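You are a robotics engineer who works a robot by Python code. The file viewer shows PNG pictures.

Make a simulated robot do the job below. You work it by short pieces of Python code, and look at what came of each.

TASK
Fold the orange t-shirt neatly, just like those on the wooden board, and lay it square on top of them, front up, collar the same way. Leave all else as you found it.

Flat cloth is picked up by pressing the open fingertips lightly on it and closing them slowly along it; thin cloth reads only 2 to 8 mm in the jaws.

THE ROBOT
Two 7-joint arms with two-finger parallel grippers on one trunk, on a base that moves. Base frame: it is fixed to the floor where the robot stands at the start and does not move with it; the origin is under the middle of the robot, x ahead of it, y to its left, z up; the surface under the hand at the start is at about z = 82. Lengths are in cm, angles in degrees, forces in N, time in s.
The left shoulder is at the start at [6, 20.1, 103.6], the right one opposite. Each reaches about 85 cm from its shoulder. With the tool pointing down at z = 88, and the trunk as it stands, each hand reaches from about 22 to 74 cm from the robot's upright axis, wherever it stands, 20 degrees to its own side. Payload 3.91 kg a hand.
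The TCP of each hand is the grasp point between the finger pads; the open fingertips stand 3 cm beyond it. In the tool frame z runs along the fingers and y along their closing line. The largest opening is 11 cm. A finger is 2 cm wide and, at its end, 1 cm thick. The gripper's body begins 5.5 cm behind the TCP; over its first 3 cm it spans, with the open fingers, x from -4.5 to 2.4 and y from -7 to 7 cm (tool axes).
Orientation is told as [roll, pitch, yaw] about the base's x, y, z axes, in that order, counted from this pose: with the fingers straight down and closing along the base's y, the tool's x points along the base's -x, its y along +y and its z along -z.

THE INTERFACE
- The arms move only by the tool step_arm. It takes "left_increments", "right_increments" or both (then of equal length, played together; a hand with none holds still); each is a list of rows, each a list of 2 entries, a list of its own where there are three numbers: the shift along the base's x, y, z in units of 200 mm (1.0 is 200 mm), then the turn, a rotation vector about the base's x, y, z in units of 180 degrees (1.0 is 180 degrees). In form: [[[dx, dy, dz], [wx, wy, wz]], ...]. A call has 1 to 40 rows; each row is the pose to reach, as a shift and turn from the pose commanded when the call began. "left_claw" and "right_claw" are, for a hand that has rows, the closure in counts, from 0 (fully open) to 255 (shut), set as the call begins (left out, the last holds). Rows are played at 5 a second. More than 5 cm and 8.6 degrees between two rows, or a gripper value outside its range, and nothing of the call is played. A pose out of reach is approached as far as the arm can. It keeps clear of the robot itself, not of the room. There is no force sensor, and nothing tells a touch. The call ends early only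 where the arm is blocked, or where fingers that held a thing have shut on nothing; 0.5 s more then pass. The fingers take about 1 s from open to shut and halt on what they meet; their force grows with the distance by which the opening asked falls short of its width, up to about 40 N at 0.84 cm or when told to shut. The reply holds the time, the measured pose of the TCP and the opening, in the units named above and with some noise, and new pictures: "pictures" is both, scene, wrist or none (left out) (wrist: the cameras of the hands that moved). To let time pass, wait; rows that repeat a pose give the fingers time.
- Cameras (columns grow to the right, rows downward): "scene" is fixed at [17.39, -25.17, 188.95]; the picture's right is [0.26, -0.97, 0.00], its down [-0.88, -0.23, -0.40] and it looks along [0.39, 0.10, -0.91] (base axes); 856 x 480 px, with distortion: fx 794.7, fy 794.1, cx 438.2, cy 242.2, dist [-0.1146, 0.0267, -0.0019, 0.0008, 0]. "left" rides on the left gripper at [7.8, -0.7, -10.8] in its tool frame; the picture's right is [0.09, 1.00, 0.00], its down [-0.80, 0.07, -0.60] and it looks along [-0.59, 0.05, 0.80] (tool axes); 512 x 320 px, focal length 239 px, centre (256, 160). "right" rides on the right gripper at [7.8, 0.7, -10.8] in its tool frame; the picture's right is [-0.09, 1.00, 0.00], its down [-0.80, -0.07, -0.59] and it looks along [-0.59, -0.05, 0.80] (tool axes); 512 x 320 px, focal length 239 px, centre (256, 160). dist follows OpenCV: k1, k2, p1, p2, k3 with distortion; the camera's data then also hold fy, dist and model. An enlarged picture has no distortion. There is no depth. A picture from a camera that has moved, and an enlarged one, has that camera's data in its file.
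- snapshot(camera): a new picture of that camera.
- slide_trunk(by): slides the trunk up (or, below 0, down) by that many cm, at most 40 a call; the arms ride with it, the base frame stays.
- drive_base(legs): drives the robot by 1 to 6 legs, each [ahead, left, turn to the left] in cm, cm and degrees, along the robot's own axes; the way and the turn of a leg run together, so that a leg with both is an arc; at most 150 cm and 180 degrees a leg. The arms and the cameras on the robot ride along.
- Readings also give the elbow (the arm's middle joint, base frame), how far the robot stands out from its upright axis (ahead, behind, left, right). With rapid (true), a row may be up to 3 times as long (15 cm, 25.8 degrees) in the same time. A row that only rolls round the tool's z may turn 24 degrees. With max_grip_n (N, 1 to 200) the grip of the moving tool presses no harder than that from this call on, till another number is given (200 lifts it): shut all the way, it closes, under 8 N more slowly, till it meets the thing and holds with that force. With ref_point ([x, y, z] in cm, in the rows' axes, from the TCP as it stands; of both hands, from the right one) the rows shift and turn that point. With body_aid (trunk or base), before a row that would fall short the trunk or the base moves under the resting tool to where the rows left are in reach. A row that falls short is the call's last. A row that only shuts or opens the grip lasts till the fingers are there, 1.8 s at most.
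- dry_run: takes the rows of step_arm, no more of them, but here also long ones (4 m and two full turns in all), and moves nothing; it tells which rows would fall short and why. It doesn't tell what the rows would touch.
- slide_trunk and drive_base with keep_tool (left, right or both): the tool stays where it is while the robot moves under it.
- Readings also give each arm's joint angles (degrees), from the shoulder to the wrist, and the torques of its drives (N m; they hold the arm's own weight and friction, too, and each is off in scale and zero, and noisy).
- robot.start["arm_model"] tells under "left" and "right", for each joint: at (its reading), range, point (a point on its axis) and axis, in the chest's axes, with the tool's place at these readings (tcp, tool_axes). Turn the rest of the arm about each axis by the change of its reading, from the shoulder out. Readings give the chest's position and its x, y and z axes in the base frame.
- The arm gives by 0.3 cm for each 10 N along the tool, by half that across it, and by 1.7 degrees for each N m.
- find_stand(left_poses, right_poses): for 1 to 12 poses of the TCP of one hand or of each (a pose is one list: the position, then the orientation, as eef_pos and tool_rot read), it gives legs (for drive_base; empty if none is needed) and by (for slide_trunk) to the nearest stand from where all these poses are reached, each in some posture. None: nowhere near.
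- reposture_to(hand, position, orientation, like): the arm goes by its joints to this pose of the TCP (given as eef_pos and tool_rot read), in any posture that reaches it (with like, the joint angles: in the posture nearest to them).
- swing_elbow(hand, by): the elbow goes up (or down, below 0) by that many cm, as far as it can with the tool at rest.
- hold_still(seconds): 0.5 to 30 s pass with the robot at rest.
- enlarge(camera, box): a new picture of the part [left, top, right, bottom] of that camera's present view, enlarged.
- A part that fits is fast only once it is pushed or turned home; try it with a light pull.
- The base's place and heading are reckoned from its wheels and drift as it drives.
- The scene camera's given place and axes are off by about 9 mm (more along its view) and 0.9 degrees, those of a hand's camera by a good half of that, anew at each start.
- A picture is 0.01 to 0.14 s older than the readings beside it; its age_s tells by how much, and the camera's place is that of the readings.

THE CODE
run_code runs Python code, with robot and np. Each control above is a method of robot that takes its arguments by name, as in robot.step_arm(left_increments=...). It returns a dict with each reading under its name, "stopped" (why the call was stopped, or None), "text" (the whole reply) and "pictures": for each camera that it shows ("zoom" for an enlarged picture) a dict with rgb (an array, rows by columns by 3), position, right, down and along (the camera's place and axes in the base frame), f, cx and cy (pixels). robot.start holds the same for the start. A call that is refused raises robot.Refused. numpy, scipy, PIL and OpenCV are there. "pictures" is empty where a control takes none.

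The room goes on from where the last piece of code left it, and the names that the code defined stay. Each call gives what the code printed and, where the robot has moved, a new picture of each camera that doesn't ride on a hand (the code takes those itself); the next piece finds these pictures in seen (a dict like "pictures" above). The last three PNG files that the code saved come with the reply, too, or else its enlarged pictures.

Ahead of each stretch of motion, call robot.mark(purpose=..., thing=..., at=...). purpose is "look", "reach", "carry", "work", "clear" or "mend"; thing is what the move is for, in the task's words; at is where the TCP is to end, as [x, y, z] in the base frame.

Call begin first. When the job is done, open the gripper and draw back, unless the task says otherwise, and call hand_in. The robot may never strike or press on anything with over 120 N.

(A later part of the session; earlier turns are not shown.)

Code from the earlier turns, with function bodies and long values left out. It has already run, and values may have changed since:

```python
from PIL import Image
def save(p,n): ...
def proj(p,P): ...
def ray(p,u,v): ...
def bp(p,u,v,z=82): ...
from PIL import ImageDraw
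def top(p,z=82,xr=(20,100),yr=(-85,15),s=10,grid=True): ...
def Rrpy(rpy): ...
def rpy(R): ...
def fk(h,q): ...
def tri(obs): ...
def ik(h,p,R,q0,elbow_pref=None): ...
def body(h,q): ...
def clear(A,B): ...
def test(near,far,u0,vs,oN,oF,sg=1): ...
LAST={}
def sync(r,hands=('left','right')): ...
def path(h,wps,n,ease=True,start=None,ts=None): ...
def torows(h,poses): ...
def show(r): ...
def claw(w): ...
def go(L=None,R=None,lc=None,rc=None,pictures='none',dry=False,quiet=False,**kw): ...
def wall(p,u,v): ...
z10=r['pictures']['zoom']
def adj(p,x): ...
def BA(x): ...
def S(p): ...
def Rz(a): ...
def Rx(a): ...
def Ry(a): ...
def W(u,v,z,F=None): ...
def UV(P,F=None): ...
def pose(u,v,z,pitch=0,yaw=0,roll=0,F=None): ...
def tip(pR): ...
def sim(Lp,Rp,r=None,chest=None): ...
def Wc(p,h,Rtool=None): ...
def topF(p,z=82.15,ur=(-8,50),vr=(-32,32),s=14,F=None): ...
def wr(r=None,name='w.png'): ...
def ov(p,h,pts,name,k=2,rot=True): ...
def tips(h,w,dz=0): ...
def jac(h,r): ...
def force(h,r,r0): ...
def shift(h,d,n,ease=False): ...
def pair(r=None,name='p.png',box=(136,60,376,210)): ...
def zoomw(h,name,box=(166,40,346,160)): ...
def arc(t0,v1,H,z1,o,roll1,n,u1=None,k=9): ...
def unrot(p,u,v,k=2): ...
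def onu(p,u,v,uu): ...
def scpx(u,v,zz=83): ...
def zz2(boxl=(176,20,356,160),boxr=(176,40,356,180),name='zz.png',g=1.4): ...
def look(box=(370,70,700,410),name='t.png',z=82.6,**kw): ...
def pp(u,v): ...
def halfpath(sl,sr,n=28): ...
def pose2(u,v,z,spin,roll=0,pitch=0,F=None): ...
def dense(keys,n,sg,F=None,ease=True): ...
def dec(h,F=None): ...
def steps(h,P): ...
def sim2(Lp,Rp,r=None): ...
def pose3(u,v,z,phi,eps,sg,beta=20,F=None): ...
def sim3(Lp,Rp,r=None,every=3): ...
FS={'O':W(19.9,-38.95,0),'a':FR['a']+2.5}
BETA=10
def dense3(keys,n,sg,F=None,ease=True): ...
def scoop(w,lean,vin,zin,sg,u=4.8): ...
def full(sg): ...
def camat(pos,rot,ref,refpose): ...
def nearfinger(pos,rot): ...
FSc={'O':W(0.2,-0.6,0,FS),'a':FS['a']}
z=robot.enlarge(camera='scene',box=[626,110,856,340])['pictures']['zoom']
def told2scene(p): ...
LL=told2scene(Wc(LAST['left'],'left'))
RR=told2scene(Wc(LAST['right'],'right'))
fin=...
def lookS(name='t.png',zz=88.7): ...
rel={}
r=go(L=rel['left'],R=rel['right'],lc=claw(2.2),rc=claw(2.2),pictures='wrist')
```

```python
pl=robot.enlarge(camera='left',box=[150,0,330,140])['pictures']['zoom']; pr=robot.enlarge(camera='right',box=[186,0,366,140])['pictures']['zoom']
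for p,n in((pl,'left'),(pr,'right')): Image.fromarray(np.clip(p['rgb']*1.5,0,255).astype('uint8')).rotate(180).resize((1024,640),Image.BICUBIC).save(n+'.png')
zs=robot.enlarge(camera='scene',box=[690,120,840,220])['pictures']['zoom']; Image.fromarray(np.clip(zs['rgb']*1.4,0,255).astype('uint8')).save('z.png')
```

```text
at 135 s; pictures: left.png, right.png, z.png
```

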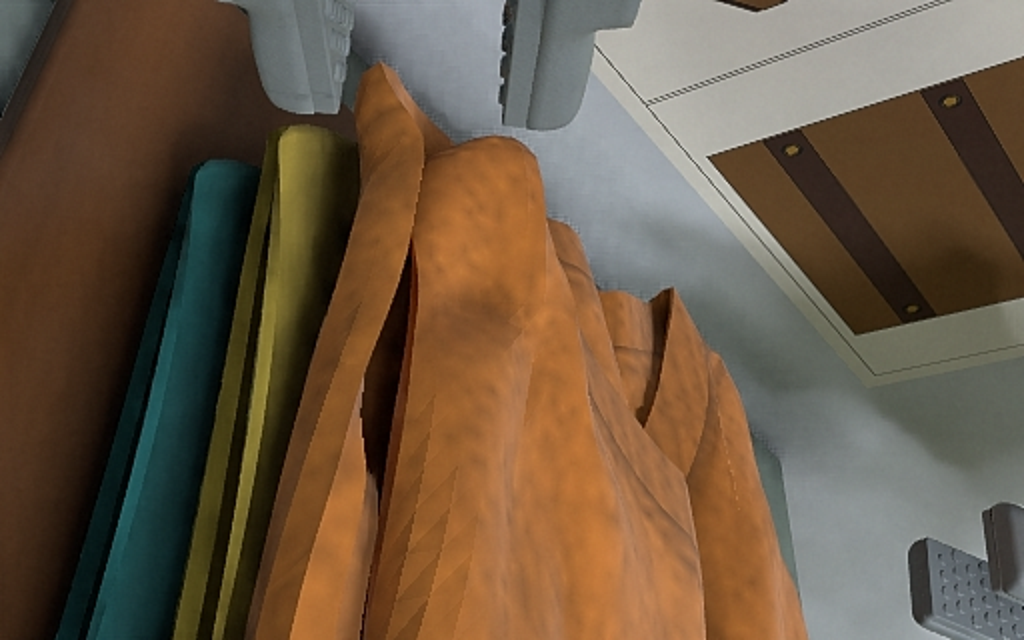

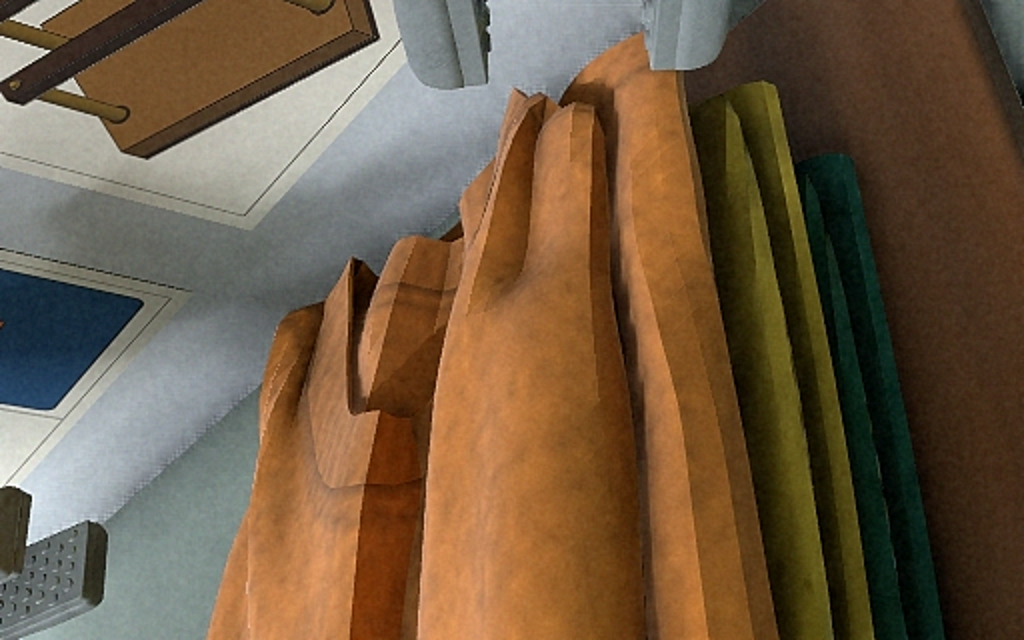

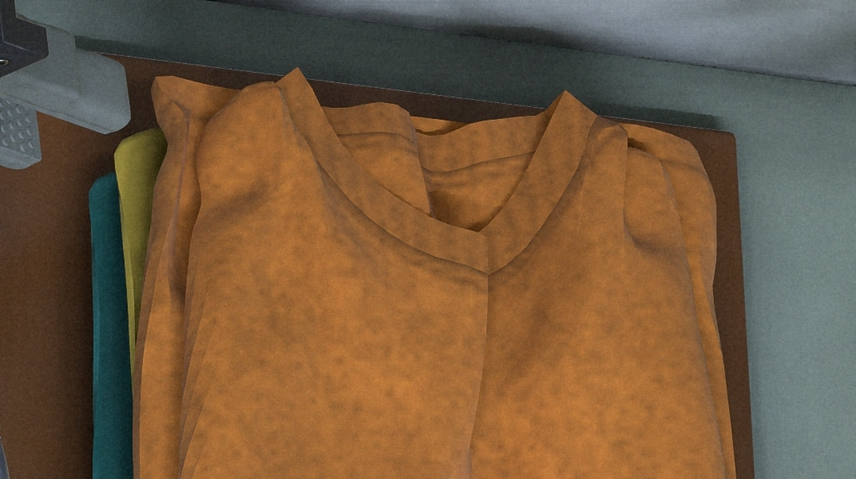

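```python
PL=told2scene(Wc(pl,'left')); PR=told2scene(Wc(pr,'right')); ZS=S(zs)
for n,o in dict(tipL=[(ZS,297,67),(PR,*unrot(pr,355,258))],tipR=[(ZS,566,90),(PR,*unrot(pr,516,88)),(PL,*unrot(pl,671,288))],
  ridge=[(ZS,489,273),(PL,*unrot(pl,698,548)),(PR,*unrot(pr,366,485))],shL=[(ZS,240,92),(PL,*unrot(pl,500,138))],shR=[(ZS,645,145),(PR,*unrot(pr,582,103))],
  dentL=[(ZS,245,203),(PL,*unrot(pl,490,310))],dentR=[(ZS,632,240),(PR,*unrot(pr,505,283))],hemL=[(ZS,158,76),(PL,*unrot(pl,380,64))]).items():
    P,e=tri(o); print(n,np.round(UV(P,FS),2),e)
```

```text
tipL [22.02  3.73 89.  ] [[-0.3, 0.4], [0.1, 0.2]]
tipR [22.   -4.65 89.01] [[3.0, 5.7], [-1.0, -2.2], [-1.0, 5.2]]
ridge [14.27 -1.29 90.53] [[1.7, 4.0], [0.4, 4.4], [0.7, -1.3]]
shL [19.89  5.9  90.27] [[1.6, 5.1], [-0.4, 4.0]]
shR [20.41 -6.86 88.9 ] [[-2.0, 3.7], [1.2, 2.6]]
dentL [16.11  5.83 90.14] [[0.1, 2.5], [-0.6, 2.1]]
dentR [16.38 -5.77 90.11] [[0.3, -1.2], [-0.4, -1.0]]
hemL [21.4   7.75 88.33] [[2.7, 6.3], [-0.2, 5.0]]
at 135 s; pictures: none, as the robot has not moved
```

```python
sm={}
for h,sg in(('left',1),('right',-1)):
    a0=path(h,[pose3(16.5,6,93.3,180,-46,sg,12,FSc),pose3(16.4,3.6,91.8,180,-50,sg,12,FSc)],8)
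    sm[h]=a0+path(h,[pose3(16.4,3.8,89.8,180,-50,sg,12,FSc),pose3(16.4,5.2,89.4,180,-50,sg,12,FSc)],7,start=a0[-1])
d=go(L=sm['left'],R=sm['right'],dry=True); sim3(sm['left'],sm['right'],every=8); assert 'every row' in d['text']
robot.mark(purpose='work',thing='orange t-shirt: smooth its shoulders outward',at=sm['right'][-1][0].tolist())
r=go(L=sm['left'],R=sm['right'],lc=claw(1.3),rc=claw(1.3),pictures='wrist'); pair(r); lookS()
```

```text
DRY every row is in reach
7 4.7 l e0.0 q[-29, 60, -38, 67, -118, -56, 161] elb[3, -21, 124] wr[31, -21, 109] cam[26, -28, 101] low93.3 | r e0.0 q[14, 54, 23, 64, 2, 54, -2] elb[4, -66, 120] wr[32, -57, 109] cam[27, -51, 101] low93.3
14 7.9 l e0.0 q[-26, 61, -37, 69, -116, -55, 157] elb[4, -20, 123] wr[31, -19, 107] cam[25, -26, 98] low90.9 | r e0.0 q[16, 56, 23, 63, 2, 53, -5] elb[5, -67, 119] wr[33, -59, 107] cam[27, -52, 98] low90.9
t 138.2 stopped None
  left [82.0, -49.63, 91.69] [-40.7, -9.0, 15.6] open 1.24 err [-0.02 -0.03  0.04] 
     q [-26.7, 60.9, -37.0, 69.4, -116.0, -54.8, 156.3] tq [-6.04, -17.26, -0.48, -5.62, 0.39, -0.1, -0.06] elb [49.4, -40.6, 123.5]
  right [83.92, -63.66, 91.66] [40.8, -9.4, 0.2] open 1.24 err [-0.04 -0.02  0.01] 
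     q [16.0, 55.7, 23.2, 64.2, 2.4, 52.7, -5.8] tq [-5.16, -21.48, 3.03, -4.27, 0.05, -0.17, -0.06] elb [54.2, -87.6, 118.8]
at 138 s; pictures: scene, p.png, z.png, t.png
```

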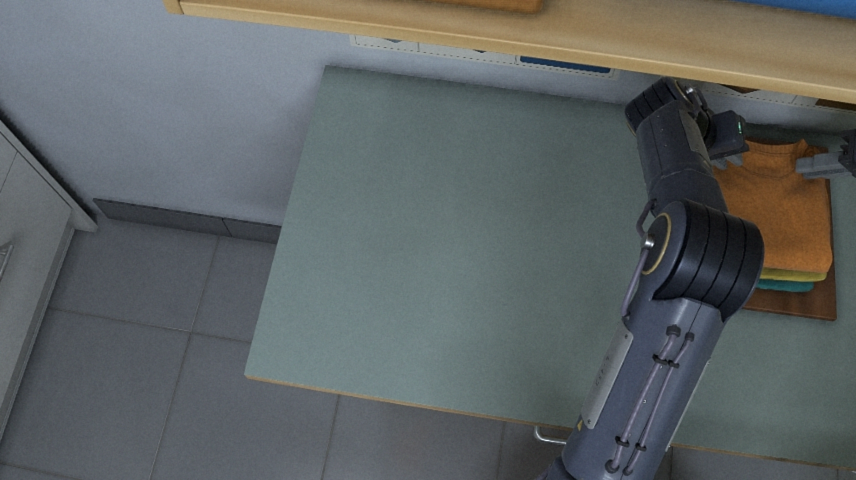

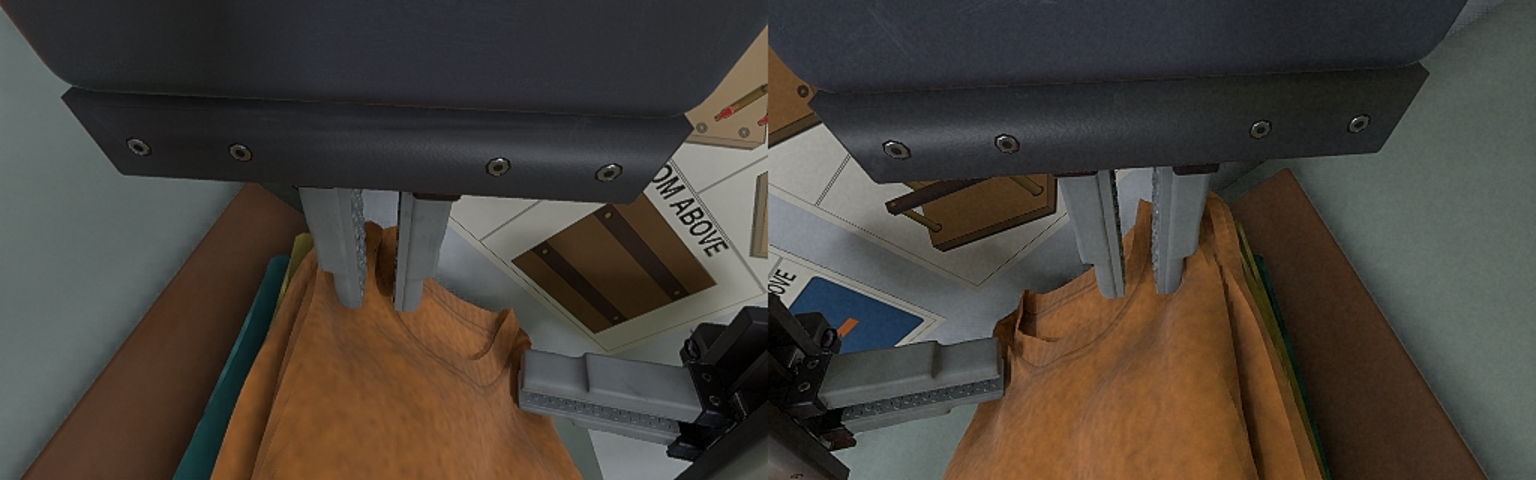

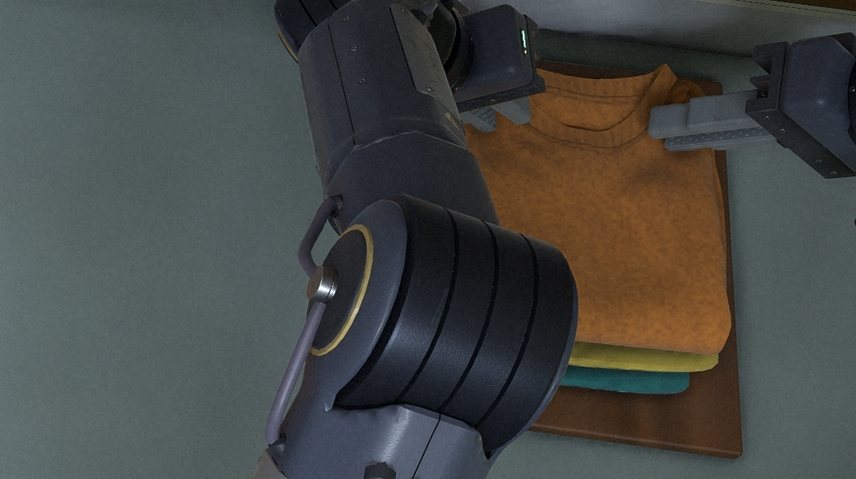

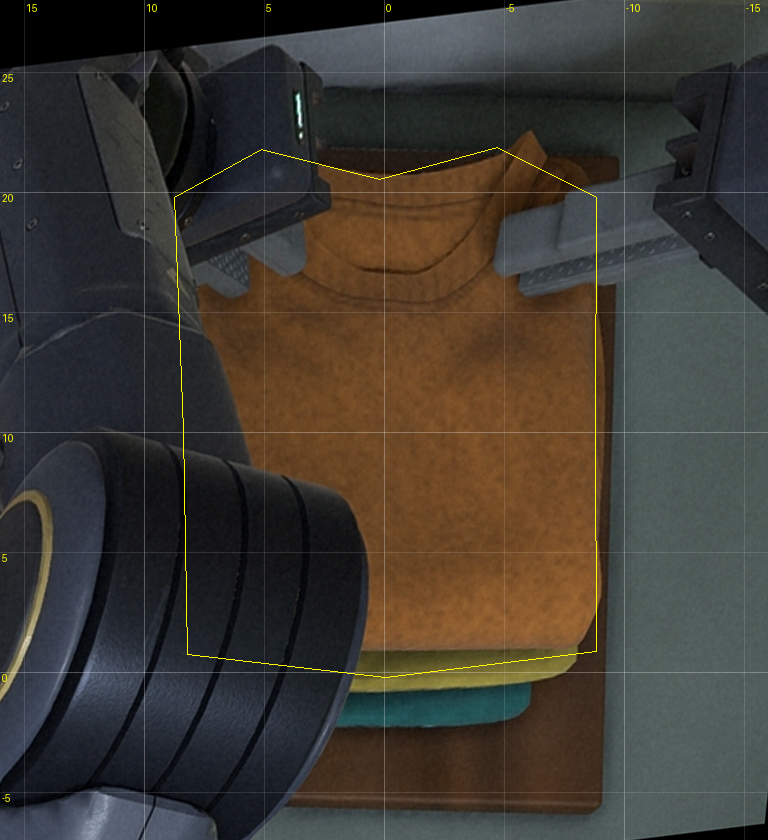

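```python
bk={}
for h,sg in(('left',1),('right',-1)):
    bk[h]=path(h,[pose3(16.3,5.5,93,180,-50,sg,12,FSc),pose3(11,11,99,176,-48,sg,12,FSc),pose2(-7,sg*17+3,101,-sg*35,-sg*35,12,FSc)],16)
d=go(L=bk['left'],R=bk['right'],dry=True); sim3(bk['left'],bk['right'],every=4); assert 'every row' in d['text']
robot.mark(purpose='clear',thing='stack of t-shirts',at=bk['right'][-1][0].tolist())
r=go(L=bk['left'][:6],R=bk['right'][:6],quiet=True)
r=go(L=bk['left'][6:],R=bk['right'][6:],lc=0,rc=0,pictures='wrist'); pair(r); lookS(zz=89)
```

```text
DRY every row is in reach
3 10.4 l e0.0 q[-29, 55, -40, 70, -119, -59, 160] elb[2, -19, 126] wr[30, -18, 113] cam[25, -25, 104] low96.5 | r e0.0 q[16, 50, 24, 63, 3, 58, -4] elb[3, -67, 121] wr[32, -60, 112] cam[26, -53, 104] low96.4
7 22.1 l e0.0 q[-33, 37, -42, 91, -121, -55, 147] elb[-5, -14, 133] wr[21, -11, 116] cam[17, -19, 107] low100.4 | r e0.0 q[29, 35, 29, 80, 9, 56, -14] elb[-5, -71, 126] wr[24, -67, 116] cam[19, -60, 107] low100.4
11 28.9 l e0.0 q[-39, 20, -47, 107, -134, -52, 133] elb[-13, -9, 136] wr[13, -8, 118] cam[8, -13, 108] low102.6 | r e0.0 q[40, 21, 35, 96, 11, 57, -34] elb[-13, -71, 130] wr[16, -68, 118] cam[11, -63, 108] low102.6
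15 31.2 l e0.0 q[-46, 6, -49, 117, -153, -48, 130] elb[-20, -4, 136] wr[7, -7, 120] cam[3, -10, 108] low104.1 | r e0.0 q[47, 9, 37, 108, 13, 57, -52] elb[-19, -68, 133] wr[9, -67, 120] cam[5, -65, 108] low104.1
t 142.2 stopped None
  left [56.83, -38.39, 103.4] [-25.2, -27.9, -17.0] open 11.0 err [-0.02 -0.06 -0.  ] 
     q [-48.6, 6.9, -52.3, 117.2, -152.3, -48.8, 129.3] tq [-2.74, -1.87, 1.77, -6.12, 0.5, -0.01, -0.05] elb [24.3, -27.4, 136.1]
  right [61.93, -75.37, 103.38] [24.9, -28.0, 32.5] open 10.97 err [-0.02 -0.02 -0.02] 
     q [48.6, 9.5, 39.3, 107.8, 12.8, 57.3, -51.9] tq [-3.46, -12.12, 2.92, -4.92, 0.42, 0.18, -0.01] elb [31.3, -91.3, 133.4]
at 142 s; pictures: scene, p.png, z.png, t.png
```

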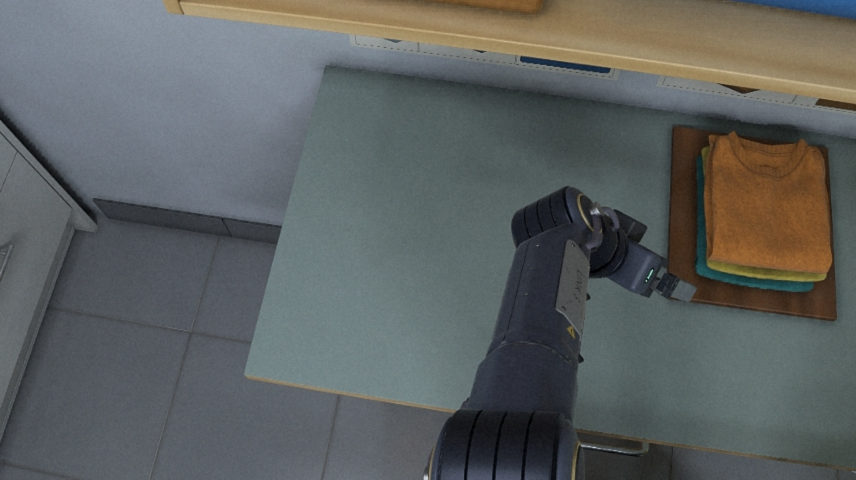

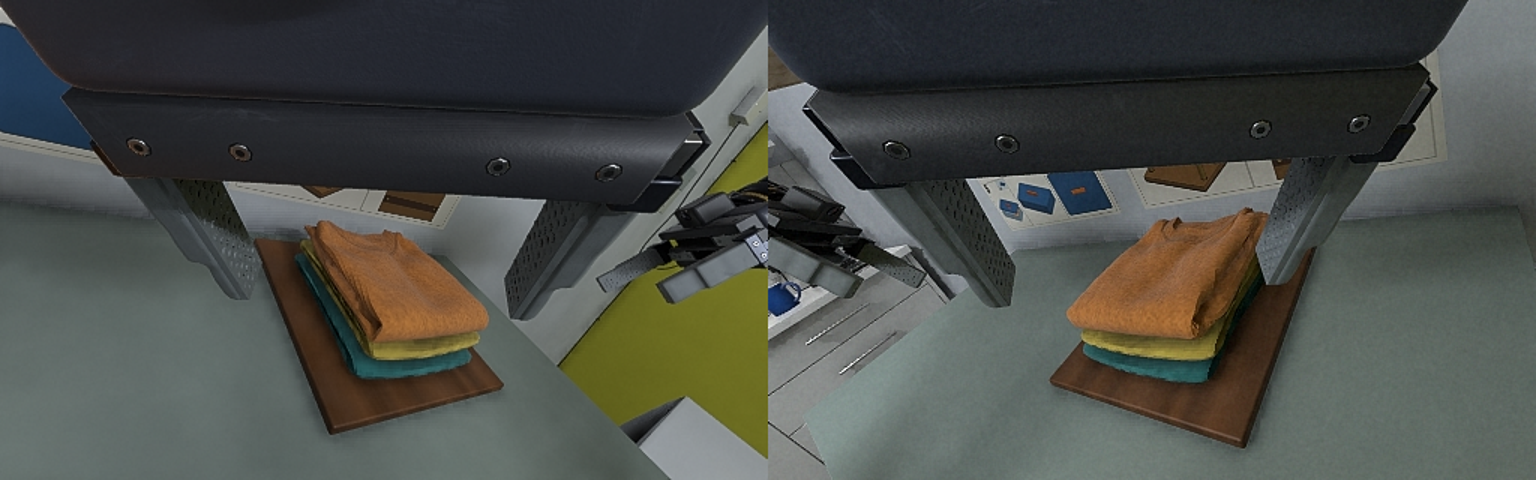

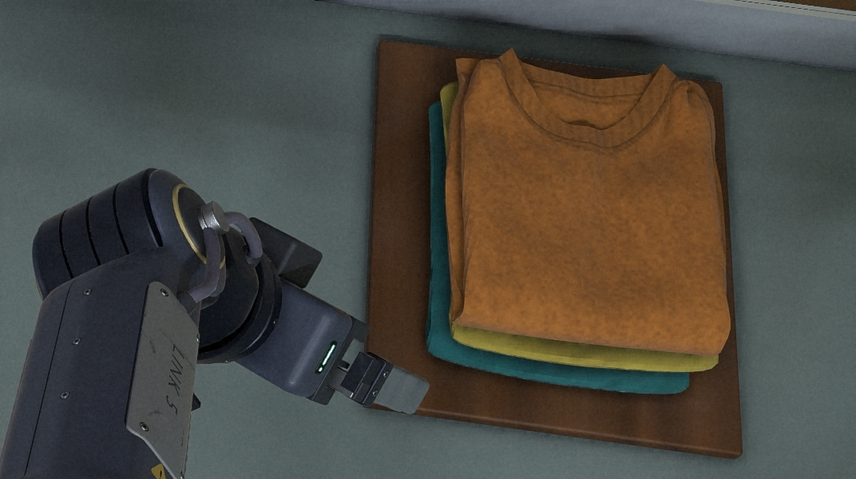

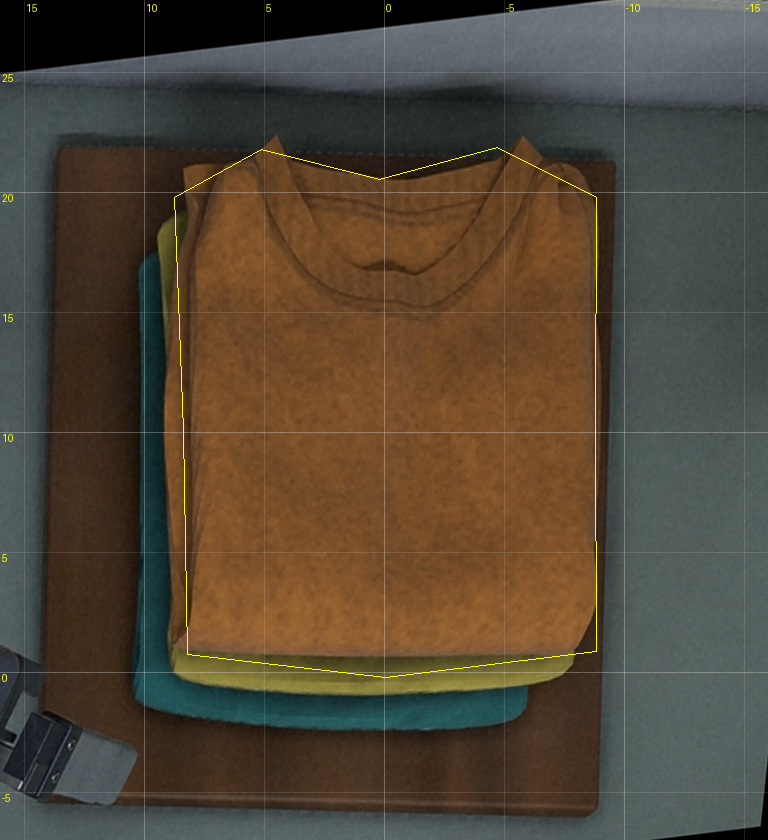

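```python
pl=robot.enlarge(camera='left',box=[150,20,370,180])['pictures']['zoom']; pr=robot.enlarge(camera='right',box=[130,15,350,190])['pictures']['zoom']
for p,n in((pl,'left'),(pr,'right')): Image.fromarray(np.clip(p['rgb']*1.4,0,255).astype('uint8')).rotate(180).resize((1024,640),Image.BICUBIC).save(n+'.png')
ze=robot.enlarge(camera='scene',box=[680,125,850,305])['pictures']['zoom']
Image.fromarray(np.hstack([z10['rgb'][:,220:740],ze['rgb'][:,220:740]])).save('z.png')
```

```text
at 142 s; pictures: left.png, right.png, z.png
```

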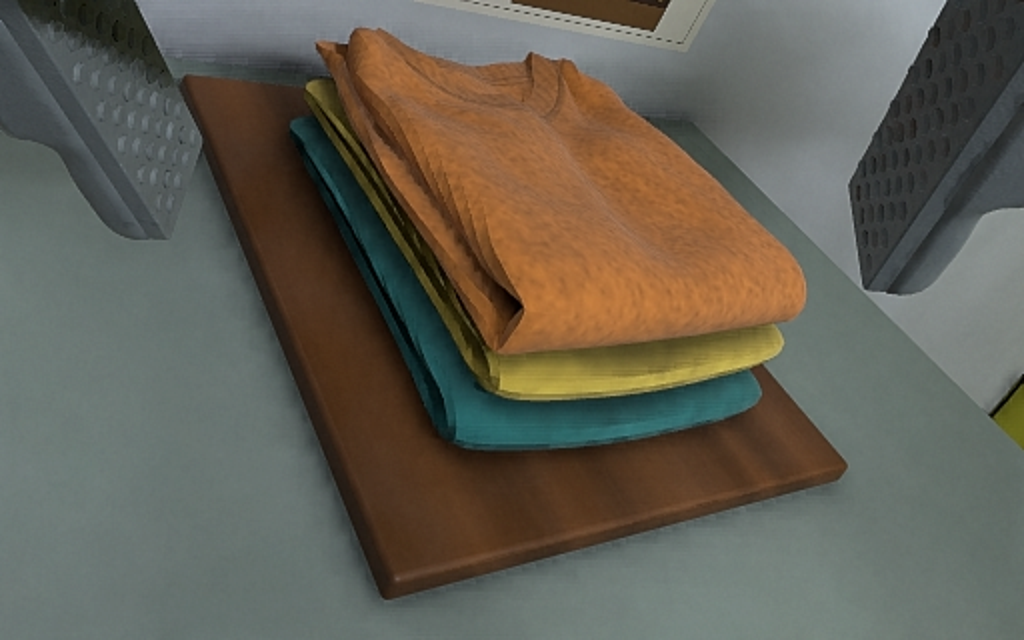

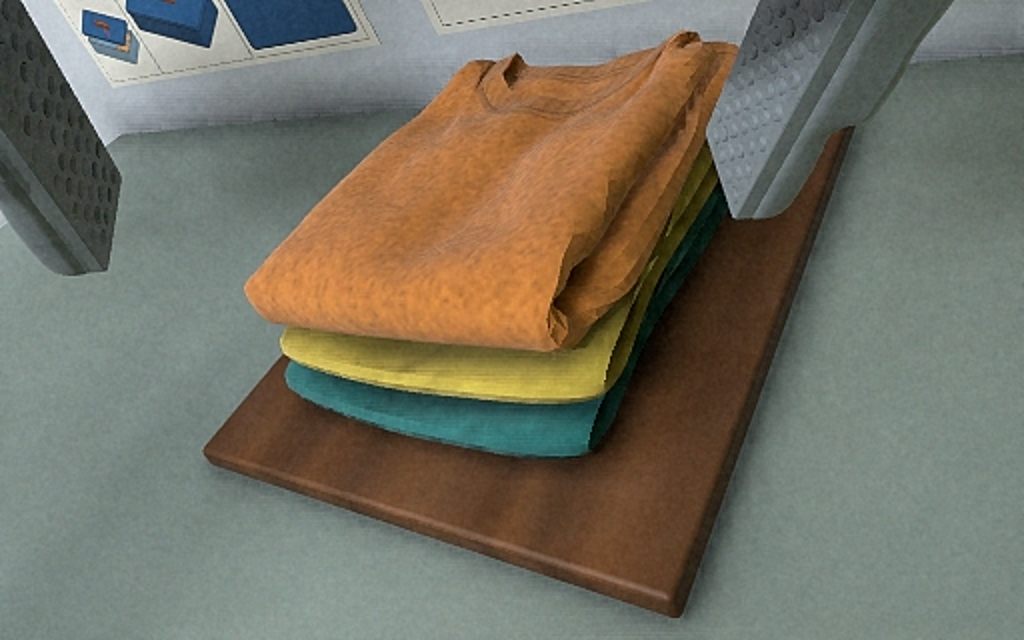

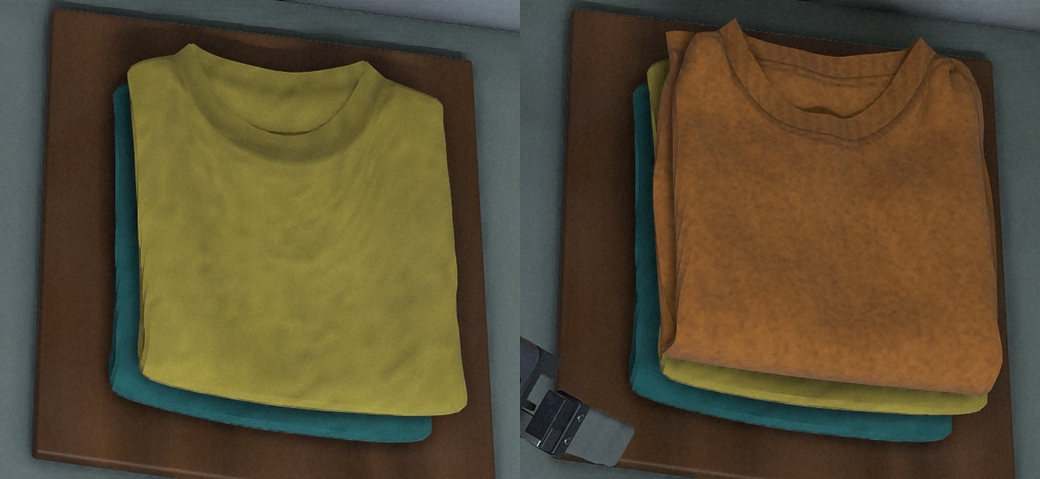

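Request:
hand_in()

```text
Handed in.
```

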